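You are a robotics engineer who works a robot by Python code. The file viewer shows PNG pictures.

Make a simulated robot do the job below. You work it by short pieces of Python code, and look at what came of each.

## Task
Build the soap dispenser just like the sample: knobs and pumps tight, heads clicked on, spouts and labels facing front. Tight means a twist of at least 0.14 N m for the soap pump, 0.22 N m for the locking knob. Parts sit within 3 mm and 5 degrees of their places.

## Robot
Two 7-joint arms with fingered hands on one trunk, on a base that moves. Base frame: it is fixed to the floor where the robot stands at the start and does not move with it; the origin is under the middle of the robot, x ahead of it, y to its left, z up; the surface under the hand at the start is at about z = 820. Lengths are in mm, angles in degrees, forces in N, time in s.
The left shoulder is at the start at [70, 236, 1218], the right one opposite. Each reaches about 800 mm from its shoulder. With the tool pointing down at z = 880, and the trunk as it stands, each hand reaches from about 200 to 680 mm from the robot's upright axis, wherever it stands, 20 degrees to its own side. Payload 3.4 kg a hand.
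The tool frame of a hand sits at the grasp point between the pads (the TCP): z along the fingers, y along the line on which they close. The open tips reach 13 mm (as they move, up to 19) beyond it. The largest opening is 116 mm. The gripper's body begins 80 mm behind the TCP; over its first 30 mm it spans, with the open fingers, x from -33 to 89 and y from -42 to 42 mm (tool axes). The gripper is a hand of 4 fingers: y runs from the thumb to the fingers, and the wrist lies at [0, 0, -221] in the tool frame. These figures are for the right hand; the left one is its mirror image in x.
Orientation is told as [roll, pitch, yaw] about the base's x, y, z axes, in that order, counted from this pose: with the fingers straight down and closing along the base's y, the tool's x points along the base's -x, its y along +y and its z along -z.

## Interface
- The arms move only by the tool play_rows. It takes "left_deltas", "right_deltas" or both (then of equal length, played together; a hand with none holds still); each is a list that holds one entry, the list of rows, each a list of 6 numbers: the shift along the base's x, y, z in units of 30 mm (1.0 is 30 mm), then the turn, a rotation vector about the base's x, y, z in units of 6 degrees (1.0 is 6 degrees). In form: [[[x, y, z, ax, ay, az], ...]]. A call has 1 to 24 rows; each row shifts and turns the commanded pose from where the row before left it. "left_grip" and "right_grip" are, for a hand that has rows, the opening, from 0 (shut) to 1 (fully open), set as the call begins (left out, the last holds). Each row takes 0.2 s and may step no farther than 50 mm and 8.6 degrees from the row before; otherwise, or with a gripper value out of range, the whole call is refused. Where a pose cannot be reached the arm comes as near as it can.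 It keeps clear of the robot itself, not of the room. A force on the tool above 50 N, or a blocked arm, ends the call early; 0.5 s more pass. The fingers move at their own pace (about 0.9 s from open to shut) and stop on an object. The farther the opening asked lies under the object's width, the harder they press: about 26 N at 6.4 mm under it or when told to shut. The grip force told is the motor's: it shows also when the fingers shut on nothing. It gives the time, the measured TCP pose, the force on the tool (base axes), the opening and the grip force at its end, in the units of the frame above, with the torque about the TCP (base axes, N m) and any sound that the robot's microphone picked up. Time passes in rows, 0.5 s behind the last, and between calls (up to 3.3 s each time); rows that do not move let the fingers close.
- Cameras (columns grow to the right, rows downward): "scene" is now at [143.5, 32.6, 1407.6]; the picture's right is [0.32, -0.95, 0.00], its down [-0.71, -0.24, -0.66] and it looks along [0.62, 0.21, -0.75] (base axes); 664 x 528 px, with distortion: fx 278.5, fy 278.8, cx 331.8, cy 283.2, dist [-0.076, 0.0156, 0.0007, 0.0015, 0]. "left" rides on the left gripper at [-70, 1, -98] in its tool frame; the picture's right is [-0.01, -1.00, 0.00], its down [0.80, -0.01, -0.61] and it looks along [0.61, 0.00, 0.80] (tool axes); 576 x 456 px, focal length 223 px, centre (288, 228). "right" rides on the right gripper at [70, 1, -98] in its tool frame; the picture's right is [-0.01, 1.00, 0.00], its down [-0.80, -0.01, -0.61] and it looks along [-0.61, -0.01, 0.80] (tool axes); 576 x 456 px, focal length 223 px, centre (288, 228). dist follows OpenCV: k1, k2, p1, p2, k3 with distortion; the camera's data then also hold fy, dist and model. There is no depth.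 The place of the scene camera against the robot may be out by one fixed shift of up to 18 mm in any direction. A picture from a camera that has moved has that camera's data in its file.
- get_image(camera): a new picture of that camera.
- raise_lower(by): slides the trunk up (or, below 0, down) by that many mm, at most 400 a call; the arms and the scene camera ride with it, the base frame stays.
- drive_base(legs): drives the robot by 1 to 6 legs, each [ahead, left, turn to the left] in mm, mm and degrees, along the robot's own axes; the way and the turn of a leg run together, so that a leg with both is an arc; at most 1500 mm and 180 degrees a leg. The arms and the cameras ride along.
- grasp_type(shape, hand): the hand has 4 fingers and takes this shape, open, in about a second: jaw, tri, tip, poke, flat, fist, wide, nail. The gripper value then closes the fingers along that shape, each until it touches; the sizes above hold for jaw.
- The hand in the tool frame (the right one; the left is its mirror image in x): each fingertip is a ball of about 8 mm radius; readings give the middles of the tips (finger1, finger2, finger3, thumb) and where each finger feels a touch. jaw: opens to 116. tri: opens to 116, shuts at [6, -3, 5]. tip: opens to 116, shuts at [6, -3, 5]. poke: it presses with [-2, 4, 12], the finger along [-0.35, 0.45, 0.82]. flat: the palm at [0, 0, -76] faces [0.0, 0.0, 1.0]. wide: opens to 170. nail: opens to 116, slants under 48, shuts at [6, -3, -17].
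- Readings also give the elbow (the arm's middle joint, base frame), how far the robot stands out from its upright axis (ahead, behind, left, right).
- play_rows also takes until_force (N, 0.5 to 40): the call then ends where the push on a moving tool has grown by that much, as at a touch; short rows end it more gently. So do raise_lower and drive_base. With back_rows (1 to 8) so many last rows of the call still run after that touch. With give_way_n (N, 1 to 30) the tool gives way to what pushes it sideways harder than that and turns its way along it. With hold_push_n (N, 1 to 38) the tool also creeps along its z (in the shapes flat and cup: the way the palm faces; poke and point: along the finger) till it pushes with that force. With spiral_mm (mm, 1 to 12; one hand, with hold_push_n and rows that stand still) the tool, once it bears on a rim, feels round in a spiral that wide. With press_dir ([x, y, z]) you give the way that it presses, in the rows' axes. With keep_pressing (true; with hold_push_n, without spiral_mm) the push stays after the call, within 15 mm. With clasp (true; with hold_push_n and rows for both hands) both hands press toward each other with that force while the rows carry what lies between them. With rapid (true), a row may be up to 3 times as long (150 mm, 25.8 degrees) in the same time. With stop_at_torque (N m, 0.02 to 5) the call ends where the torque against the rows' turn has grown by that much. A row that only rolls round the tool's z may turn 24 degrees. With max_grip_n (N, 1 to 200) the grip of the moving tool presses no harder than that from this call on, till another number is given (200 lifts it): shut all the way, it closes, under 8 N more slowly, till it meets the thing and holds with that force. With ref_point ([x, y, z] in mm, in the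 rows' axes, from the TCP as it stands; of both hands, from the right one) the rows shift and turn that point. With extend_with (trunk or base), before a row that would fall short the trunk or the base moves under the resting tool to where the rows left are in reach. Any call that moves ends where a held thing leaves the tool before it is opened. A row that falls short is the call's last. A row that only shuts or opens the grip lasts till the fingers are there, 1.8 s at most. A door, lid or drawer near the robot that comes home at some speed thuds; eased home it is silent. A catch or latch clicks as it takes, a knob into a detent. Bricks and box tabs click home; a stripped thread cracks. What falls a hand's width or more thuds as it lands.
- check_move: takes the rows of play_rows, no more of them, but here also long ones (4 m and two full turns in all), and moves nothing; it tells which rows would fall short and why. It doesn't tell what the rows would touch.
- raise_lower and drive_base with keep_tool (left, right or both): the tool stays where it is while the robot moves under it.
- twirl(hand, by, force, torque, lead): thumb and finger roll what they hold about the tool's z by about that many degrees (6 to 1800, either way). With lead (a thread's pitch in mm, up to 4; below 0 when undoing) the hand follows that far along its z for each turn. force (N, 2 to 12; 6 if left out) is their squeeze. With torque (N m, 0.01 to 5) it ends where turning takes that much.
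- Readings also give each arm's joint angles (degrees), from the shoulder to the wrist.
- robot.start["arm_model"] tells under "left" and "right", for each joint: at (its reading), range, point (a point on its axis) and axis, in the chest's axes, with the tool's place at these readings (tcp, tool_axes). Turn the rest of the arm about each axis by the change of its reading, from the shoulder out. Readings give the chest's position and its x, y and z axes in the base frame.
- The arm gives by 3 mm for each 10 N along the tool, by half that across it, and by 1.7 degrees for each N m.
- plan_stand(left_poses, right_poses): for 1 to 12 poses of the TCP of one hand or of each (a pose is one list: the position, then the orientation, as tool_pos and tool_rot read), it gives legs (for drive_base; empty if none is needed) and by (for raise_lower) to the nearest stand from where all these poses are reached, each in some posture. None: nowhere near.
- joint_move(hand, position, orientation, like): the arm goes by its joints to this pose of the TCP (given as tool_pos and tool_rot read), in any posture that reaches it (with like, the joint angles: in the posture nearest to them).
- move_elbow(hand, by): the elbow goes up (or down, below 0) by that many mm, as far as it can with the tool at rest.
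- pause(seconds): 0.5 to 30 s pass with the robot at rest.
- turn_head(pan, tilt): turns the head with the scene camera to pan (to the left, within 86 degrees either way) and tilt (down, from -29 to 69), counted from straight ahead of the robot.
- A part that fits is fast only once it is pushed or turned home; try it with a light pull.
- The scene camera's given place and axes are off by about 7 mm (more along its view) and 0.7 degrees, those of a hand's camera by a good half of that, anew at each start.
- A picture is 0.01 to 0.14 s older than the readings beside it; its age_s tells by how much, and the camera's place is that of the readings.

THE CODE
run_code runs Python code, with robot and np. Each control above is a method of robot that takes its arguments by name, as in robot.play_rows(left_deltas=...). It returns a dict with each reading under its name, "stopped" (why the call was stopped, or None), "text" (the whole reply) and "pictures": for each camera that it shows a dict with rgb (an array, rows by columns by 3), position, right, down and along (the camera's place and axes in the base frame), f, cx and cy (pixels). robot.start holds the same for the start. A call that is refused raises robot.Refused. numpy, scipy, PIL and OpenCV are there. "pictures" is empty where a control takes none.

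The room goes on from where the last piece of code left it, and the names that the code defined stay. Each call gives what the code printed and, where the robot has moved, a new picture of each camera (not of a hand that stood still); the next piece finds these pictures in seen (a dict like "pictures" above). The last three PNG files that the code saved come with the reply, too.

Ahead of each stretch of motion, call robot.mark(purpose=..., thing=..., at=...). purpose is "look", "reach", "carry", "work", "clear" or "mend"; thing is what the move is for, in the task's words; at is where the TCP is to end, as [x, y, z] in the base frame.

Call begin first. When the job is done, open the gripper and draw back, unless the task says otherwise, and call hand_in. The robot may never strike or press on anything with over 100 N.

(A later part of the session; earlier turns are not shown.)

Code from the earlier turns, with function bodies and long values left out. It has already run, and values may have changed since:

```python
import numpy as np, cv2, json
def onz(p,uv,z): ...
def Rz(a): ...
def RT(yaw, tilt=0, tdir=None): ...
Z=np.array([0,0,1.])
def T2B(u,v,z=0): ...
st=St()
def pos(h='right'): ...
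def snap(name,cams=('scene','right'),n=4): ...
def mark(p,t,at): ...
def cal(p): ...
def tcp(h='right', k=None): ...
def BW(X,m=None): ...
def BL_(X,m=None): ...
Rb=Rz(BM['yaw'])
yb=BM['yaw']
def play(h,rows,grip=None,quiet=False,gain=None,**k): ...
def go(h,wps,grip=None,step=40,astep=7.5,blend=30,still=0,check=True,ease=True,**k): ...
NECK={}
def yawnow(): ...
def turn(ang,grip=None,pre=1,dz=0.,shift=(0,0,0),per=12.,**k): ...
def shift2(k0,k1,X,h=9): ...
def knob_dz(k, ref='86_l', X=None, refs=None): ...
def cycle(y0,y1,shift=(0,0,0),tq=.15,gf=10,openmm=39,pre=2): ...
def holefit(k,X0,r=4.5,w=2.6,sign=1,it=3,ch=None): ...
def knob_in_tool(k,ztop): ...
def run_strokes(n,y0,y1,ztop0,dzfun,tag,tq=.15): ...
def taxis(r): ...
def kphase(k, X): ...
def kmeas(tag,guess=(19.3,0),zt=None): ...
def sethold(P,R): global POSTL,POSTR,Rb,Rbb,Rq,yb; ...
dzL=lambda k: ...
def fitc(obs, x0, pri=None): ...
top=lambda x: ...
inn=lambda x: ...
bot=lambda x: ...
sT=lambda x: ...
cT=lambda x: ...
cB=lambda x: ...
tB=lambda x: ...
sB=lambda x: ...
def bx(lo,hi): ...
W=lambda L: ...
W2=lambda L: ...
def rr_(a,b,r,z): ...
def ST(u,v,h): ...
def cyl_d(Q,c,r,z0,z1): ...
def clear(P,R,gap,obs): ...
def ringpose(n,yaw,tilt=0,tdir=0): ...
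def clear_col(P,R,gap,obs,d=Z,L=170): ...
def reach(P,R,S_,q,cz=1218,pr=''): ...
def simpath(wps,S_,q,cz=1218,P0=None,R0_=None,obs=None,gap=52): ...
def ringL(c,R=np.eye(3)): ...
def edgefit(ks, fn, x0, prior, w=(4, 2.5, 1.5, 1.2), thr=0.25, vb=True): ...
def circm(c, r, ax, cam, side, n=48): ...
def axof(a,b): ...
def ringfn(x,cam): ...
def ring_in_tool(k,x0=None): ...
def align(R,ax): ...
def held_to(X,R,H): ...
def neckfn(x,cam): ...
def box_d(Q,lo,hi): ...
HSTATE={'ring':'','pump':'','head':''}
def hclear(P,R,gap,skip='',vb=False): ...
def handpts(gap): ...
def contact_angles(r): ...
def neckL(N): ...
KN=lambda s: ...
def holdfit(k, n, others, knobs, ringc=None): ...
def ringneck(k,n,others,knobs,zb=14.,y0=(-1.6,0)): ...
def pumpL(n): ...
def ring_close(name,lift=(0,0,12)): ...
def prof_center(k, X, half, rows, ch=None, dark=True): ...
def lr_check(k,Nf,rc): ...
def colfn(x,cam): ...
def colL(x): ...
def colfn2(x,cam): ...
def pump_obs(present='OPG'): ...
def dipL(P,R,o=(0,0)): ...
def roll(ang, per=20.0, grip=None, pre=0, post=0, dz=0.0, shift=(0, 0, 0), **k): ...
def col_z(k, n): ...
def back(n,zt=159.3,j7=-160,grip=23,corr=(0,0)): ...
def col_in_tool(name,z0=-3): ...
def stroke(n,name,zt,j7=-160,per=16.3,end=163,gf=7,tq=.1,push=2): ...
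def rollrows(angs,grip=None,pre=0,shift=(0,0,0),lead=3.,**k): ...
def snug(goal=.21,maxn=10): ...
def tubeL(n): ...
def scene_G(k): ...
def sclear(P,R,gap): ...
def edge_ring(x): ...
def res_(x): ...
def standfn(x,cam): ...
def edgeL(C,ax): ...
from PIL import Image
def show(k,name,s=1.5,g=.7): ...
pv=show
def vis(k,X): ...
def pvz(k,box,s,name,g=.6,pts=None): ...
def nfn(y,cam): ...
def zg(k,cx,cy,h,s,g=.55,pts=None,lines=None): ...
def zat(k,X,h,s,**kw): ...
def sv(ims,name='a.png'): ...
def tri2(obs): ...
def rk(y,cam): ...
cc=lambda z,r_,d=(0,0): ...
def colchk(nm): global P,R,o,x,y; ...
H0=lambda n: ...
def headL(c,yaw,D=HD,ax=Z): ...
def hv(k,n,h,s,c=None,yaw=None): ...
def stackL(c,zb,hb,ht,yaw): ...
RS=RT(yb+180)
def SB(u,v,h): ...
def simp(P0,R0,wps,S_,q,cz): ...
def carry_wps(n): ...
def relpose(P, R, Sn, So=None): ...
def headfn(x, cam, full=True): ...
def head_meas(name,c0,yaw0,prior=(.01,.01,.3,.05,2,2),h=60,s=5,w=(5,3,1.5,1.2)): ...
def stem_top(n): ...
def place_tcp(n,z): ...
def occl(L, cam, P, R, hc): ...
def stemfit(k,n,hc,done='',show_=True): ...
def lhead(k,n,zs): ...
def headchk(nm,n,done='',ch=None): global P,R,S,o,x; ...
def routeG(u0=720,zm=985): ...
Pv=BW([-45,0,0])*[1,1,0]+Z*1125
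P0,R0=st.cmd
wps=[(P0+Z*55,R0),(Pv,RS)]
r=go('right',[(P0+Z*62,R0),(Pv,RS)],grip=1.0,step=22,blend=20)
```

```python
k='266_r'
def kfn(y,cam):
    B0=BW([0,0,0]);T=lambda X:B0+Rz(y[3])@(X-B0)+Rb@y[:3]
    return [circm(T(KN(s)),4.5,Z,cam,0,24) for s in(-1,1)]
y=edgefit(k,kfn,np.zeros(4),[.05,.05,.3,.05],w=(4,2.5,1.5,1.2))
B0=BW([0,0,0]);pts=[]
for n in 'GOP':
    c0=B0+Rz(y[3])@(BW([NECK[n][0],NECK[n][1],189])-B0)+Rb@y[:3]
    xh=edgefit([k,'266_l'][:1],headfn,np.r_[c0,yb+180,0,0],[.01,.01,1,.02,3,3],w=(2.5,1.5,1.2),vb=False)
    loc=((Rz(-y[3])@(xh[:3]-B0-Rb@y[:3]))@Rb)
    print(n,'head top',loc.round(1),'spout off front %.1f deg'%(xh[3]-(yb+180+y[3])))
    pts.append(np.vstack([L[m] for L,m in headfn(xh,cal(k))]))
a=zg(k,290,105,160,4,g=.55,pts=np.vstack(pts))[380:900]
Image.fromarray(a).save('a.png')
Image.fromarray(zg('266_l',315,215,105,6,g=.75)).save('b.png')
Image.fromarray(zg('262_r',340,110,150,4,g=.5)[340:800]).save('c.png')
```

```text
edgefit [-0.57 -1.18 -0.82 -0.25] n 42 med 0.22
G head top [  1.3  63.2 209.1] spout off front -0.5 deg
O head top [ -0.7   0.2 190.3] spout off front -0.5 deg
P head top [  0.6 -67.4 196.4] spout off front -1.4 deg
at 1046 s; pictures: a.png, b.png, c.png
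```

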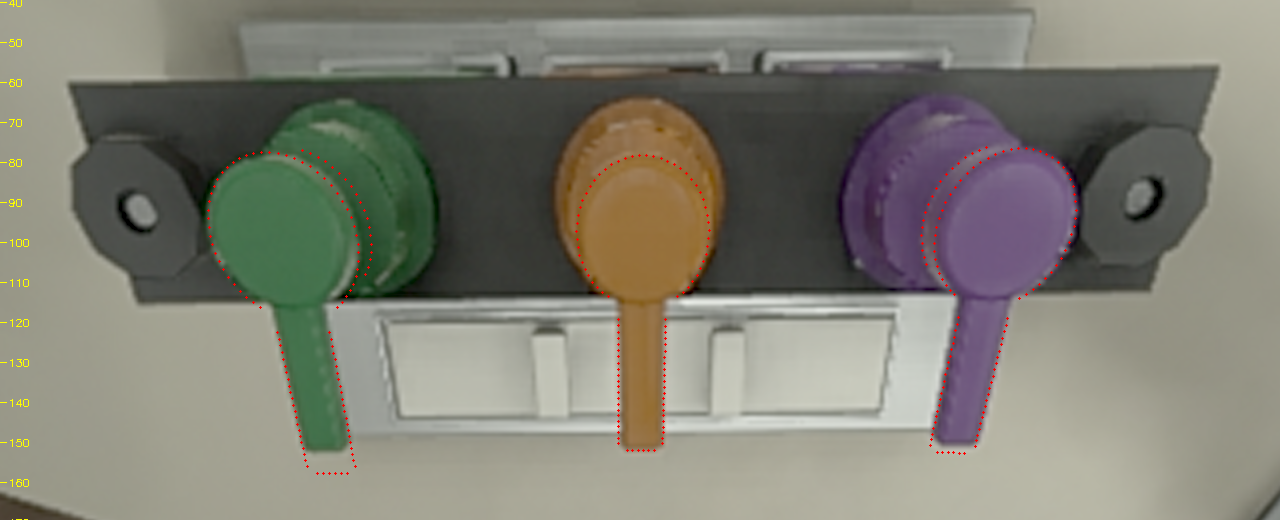

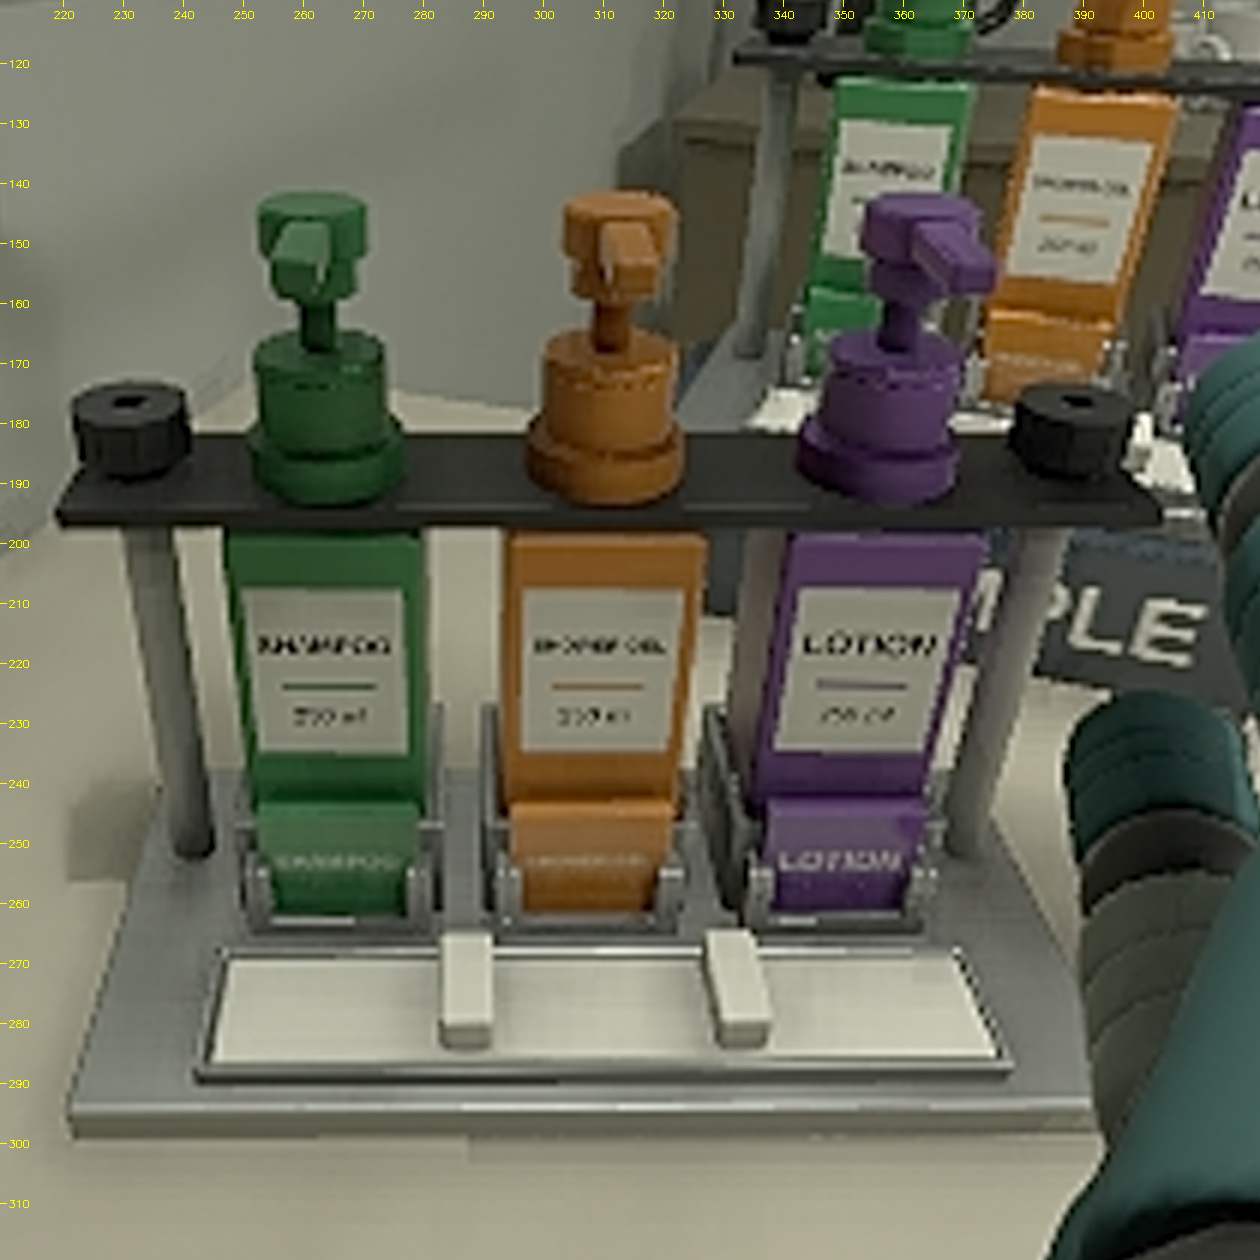

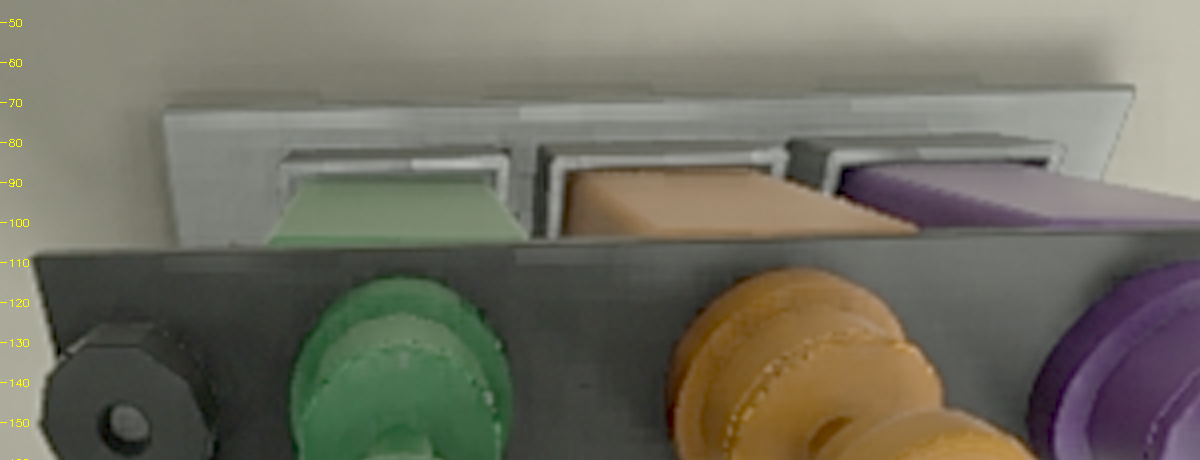

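```python
c=cal('266_r');zt=832.8+189+y[2]
def px(X,Y): return (130+X/4-.5,(105-160)+(Y+380)/4-.5)
for n,(hc,tp_) in {'G':((278,228),(326,449)),'O':((643,228),(641,449)),'P':((1008,222),(956,444))}.items():
    A=np.array(onz(c,px(*hc),zt));Bp=np.array(onz(c,px(*tp_),zt));d=Bp-A
    loc=((Rz(-y[3])@(A-B0-Rb@y[:3]))@Rb)
    print(n,loc.round(1),'len %.1f'%np.linalg.norm(d),'off front %.1f'%((np.degrees(np.arctan2(d[1],d[0]))-(yb+180+y[3])+180)%360-180))
# heights in the left camera: model overlay with the sample's heights
L_=[]
for n in 'GOP': L_+=stackL(BW(NECK[n])+Rb@[0,-.7,0],832.8,170,190.3,yb+180)
Image.fromarray(zg('266_l',312,168,75,8,g=.75,lines=L_)[300:900]).save('a.png')
# bottle angles from their back top edges in a late picture
c=cal('262_r');f_=lambda X,Y:(190+X/4-.5,(110-150)+(Y+340)/4-.5)
def hd(p,q,z):
    d=np.array(onz(c,f_(*q),832.8+z))-np.array(onz(c,f_(*p),832.8+z));return np.degrees(np.arctan2(d[1],d[0]))
ref=hd((36,254),(1190,228),124.3)
print('bottle yaw vs bar',[round(hd(p,q,z)-ref,1) for p,q,z in(((272,238),(520,236),117),((590,171),(745,170),8),((1050,219),(1198,220),117))])
pv('266_s','b.png',s=1.8,g=.65)
```

```text
G [  0.6  70.7 189. ] len 42.7 off front 0.2
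O [  0.4   0.2 189. ] len 42.8 off front -0.4
P [  1.2 -70.2 189. ] len 42.7 off front -1.0
bottle yaw vs bar [np.float64(-0.7), np.float64(-0.8), np.float64(-1.5)]
at 1046 s; pictures: a.png, b.png
```

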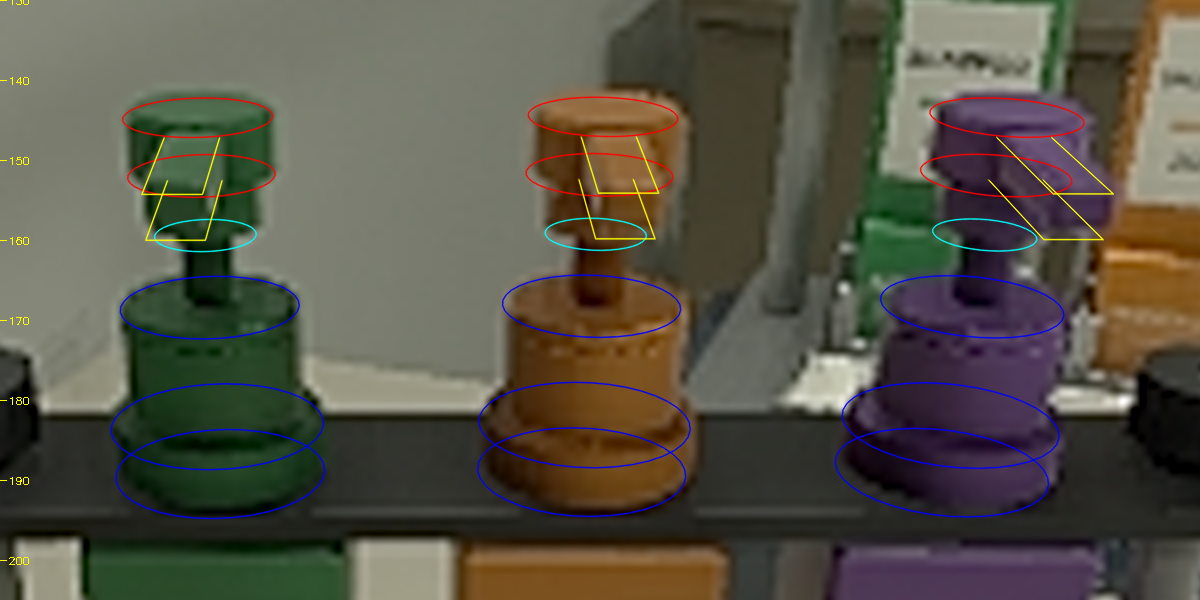

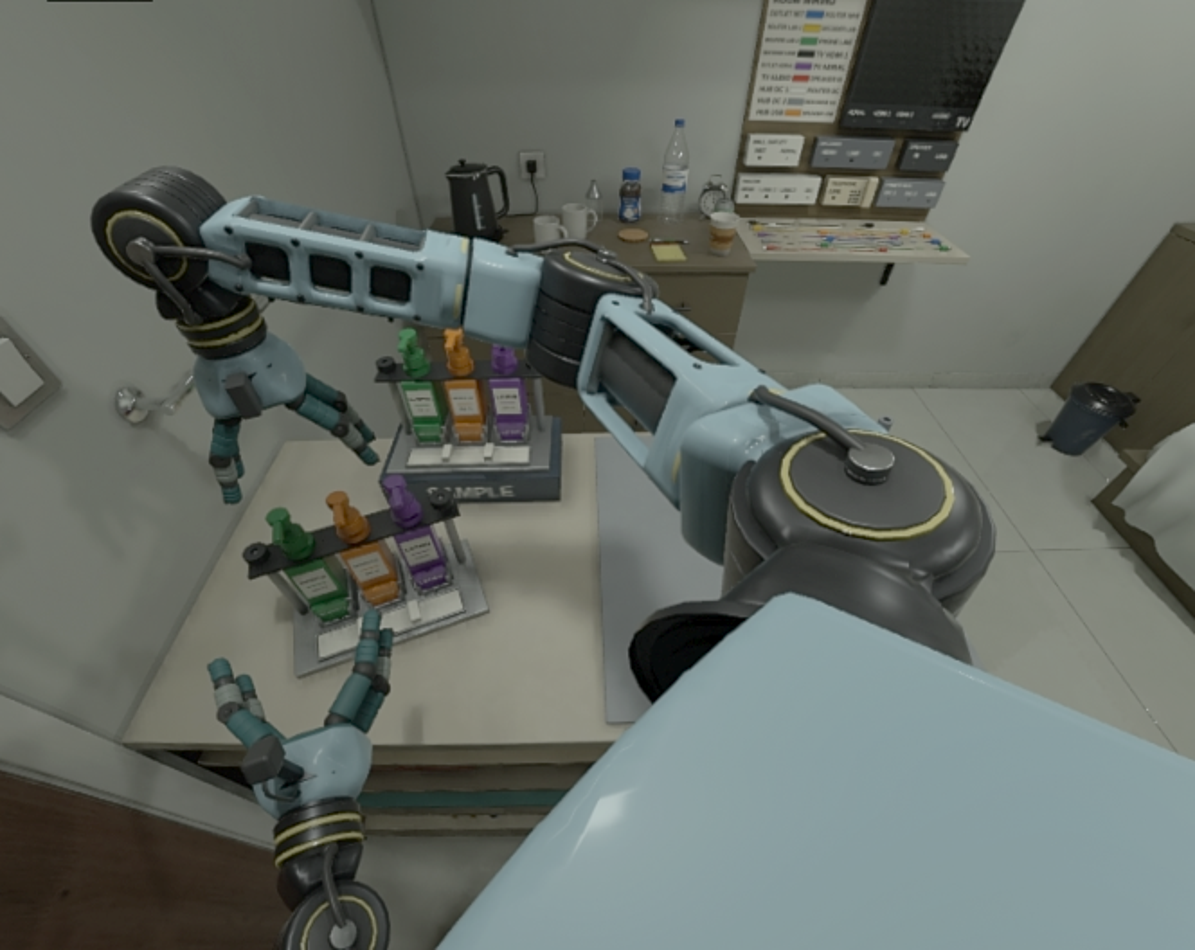

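```python
Pe=T2B(630,150,1140)
mark('clear','soap dispenser',Pe)
r=go('right',[(Pe,RT(yb+165))],step=36)
snap('267',cams=('scene','left'),n=6)
pv('267_l','a.png',s=1.8,g=.75);pv('267_s','b.png',s=1.6,g=.65)
```

```text
R t 1047.9 stop: None pos=[553.3, 334.6, 1141.6] rot=[-0.1, -0.1, -155.5] force=[1.0, 0.1, -0.6] torque=[0.01, -0.02, -0.03] gap=116.0 force=0.0 joint angles=[77.9, 92.6, -62.8, 117.1, -82.5, 103.2, -12.4]
    | right joints allow a turn about the tool's z of: [180.0, -160.0]
    lag [-1.76 -0.41  1.64]
at 1048 s; pictures: scene, right, a.png, b.png
```

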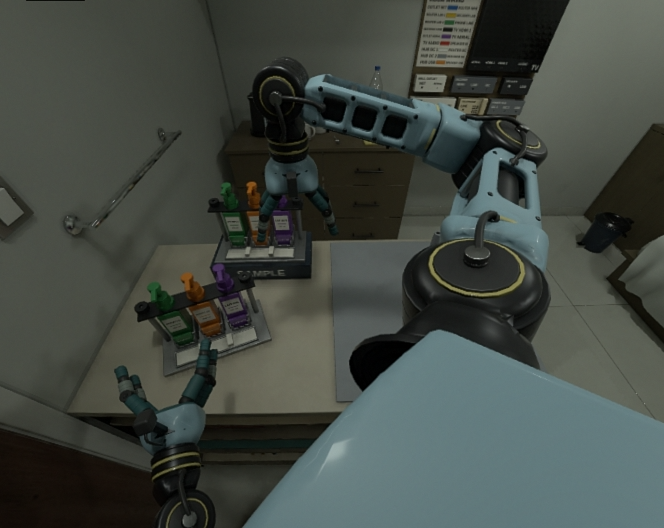

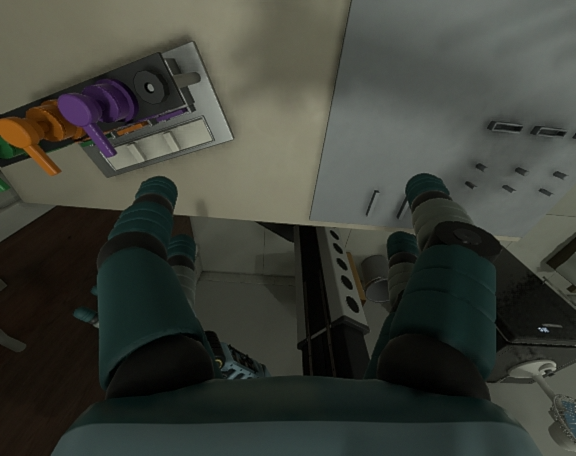

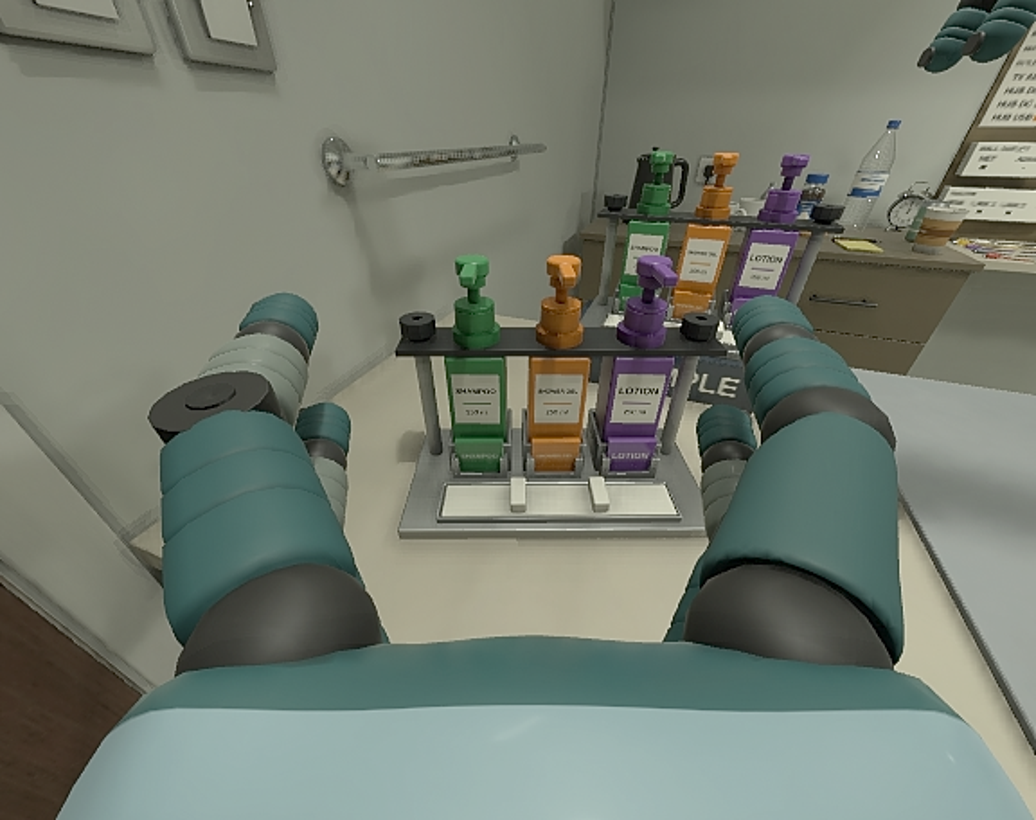

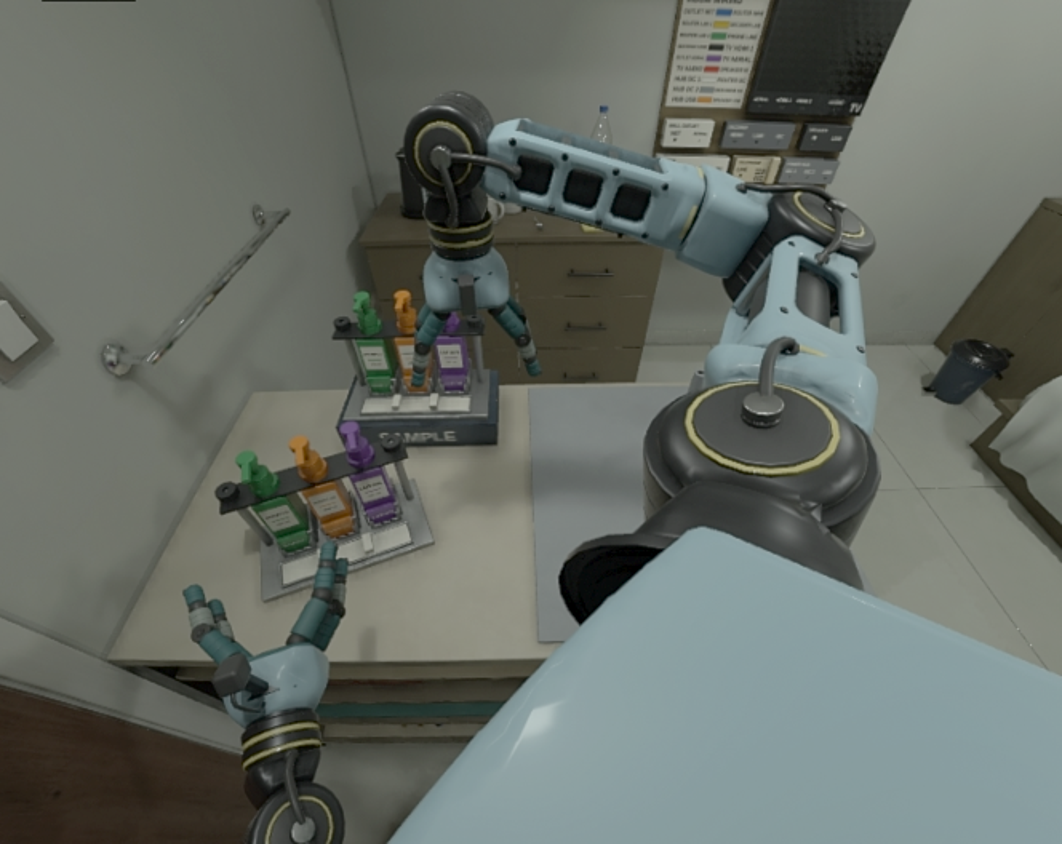

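Request:
hand_in()

```text
Handed in.
```

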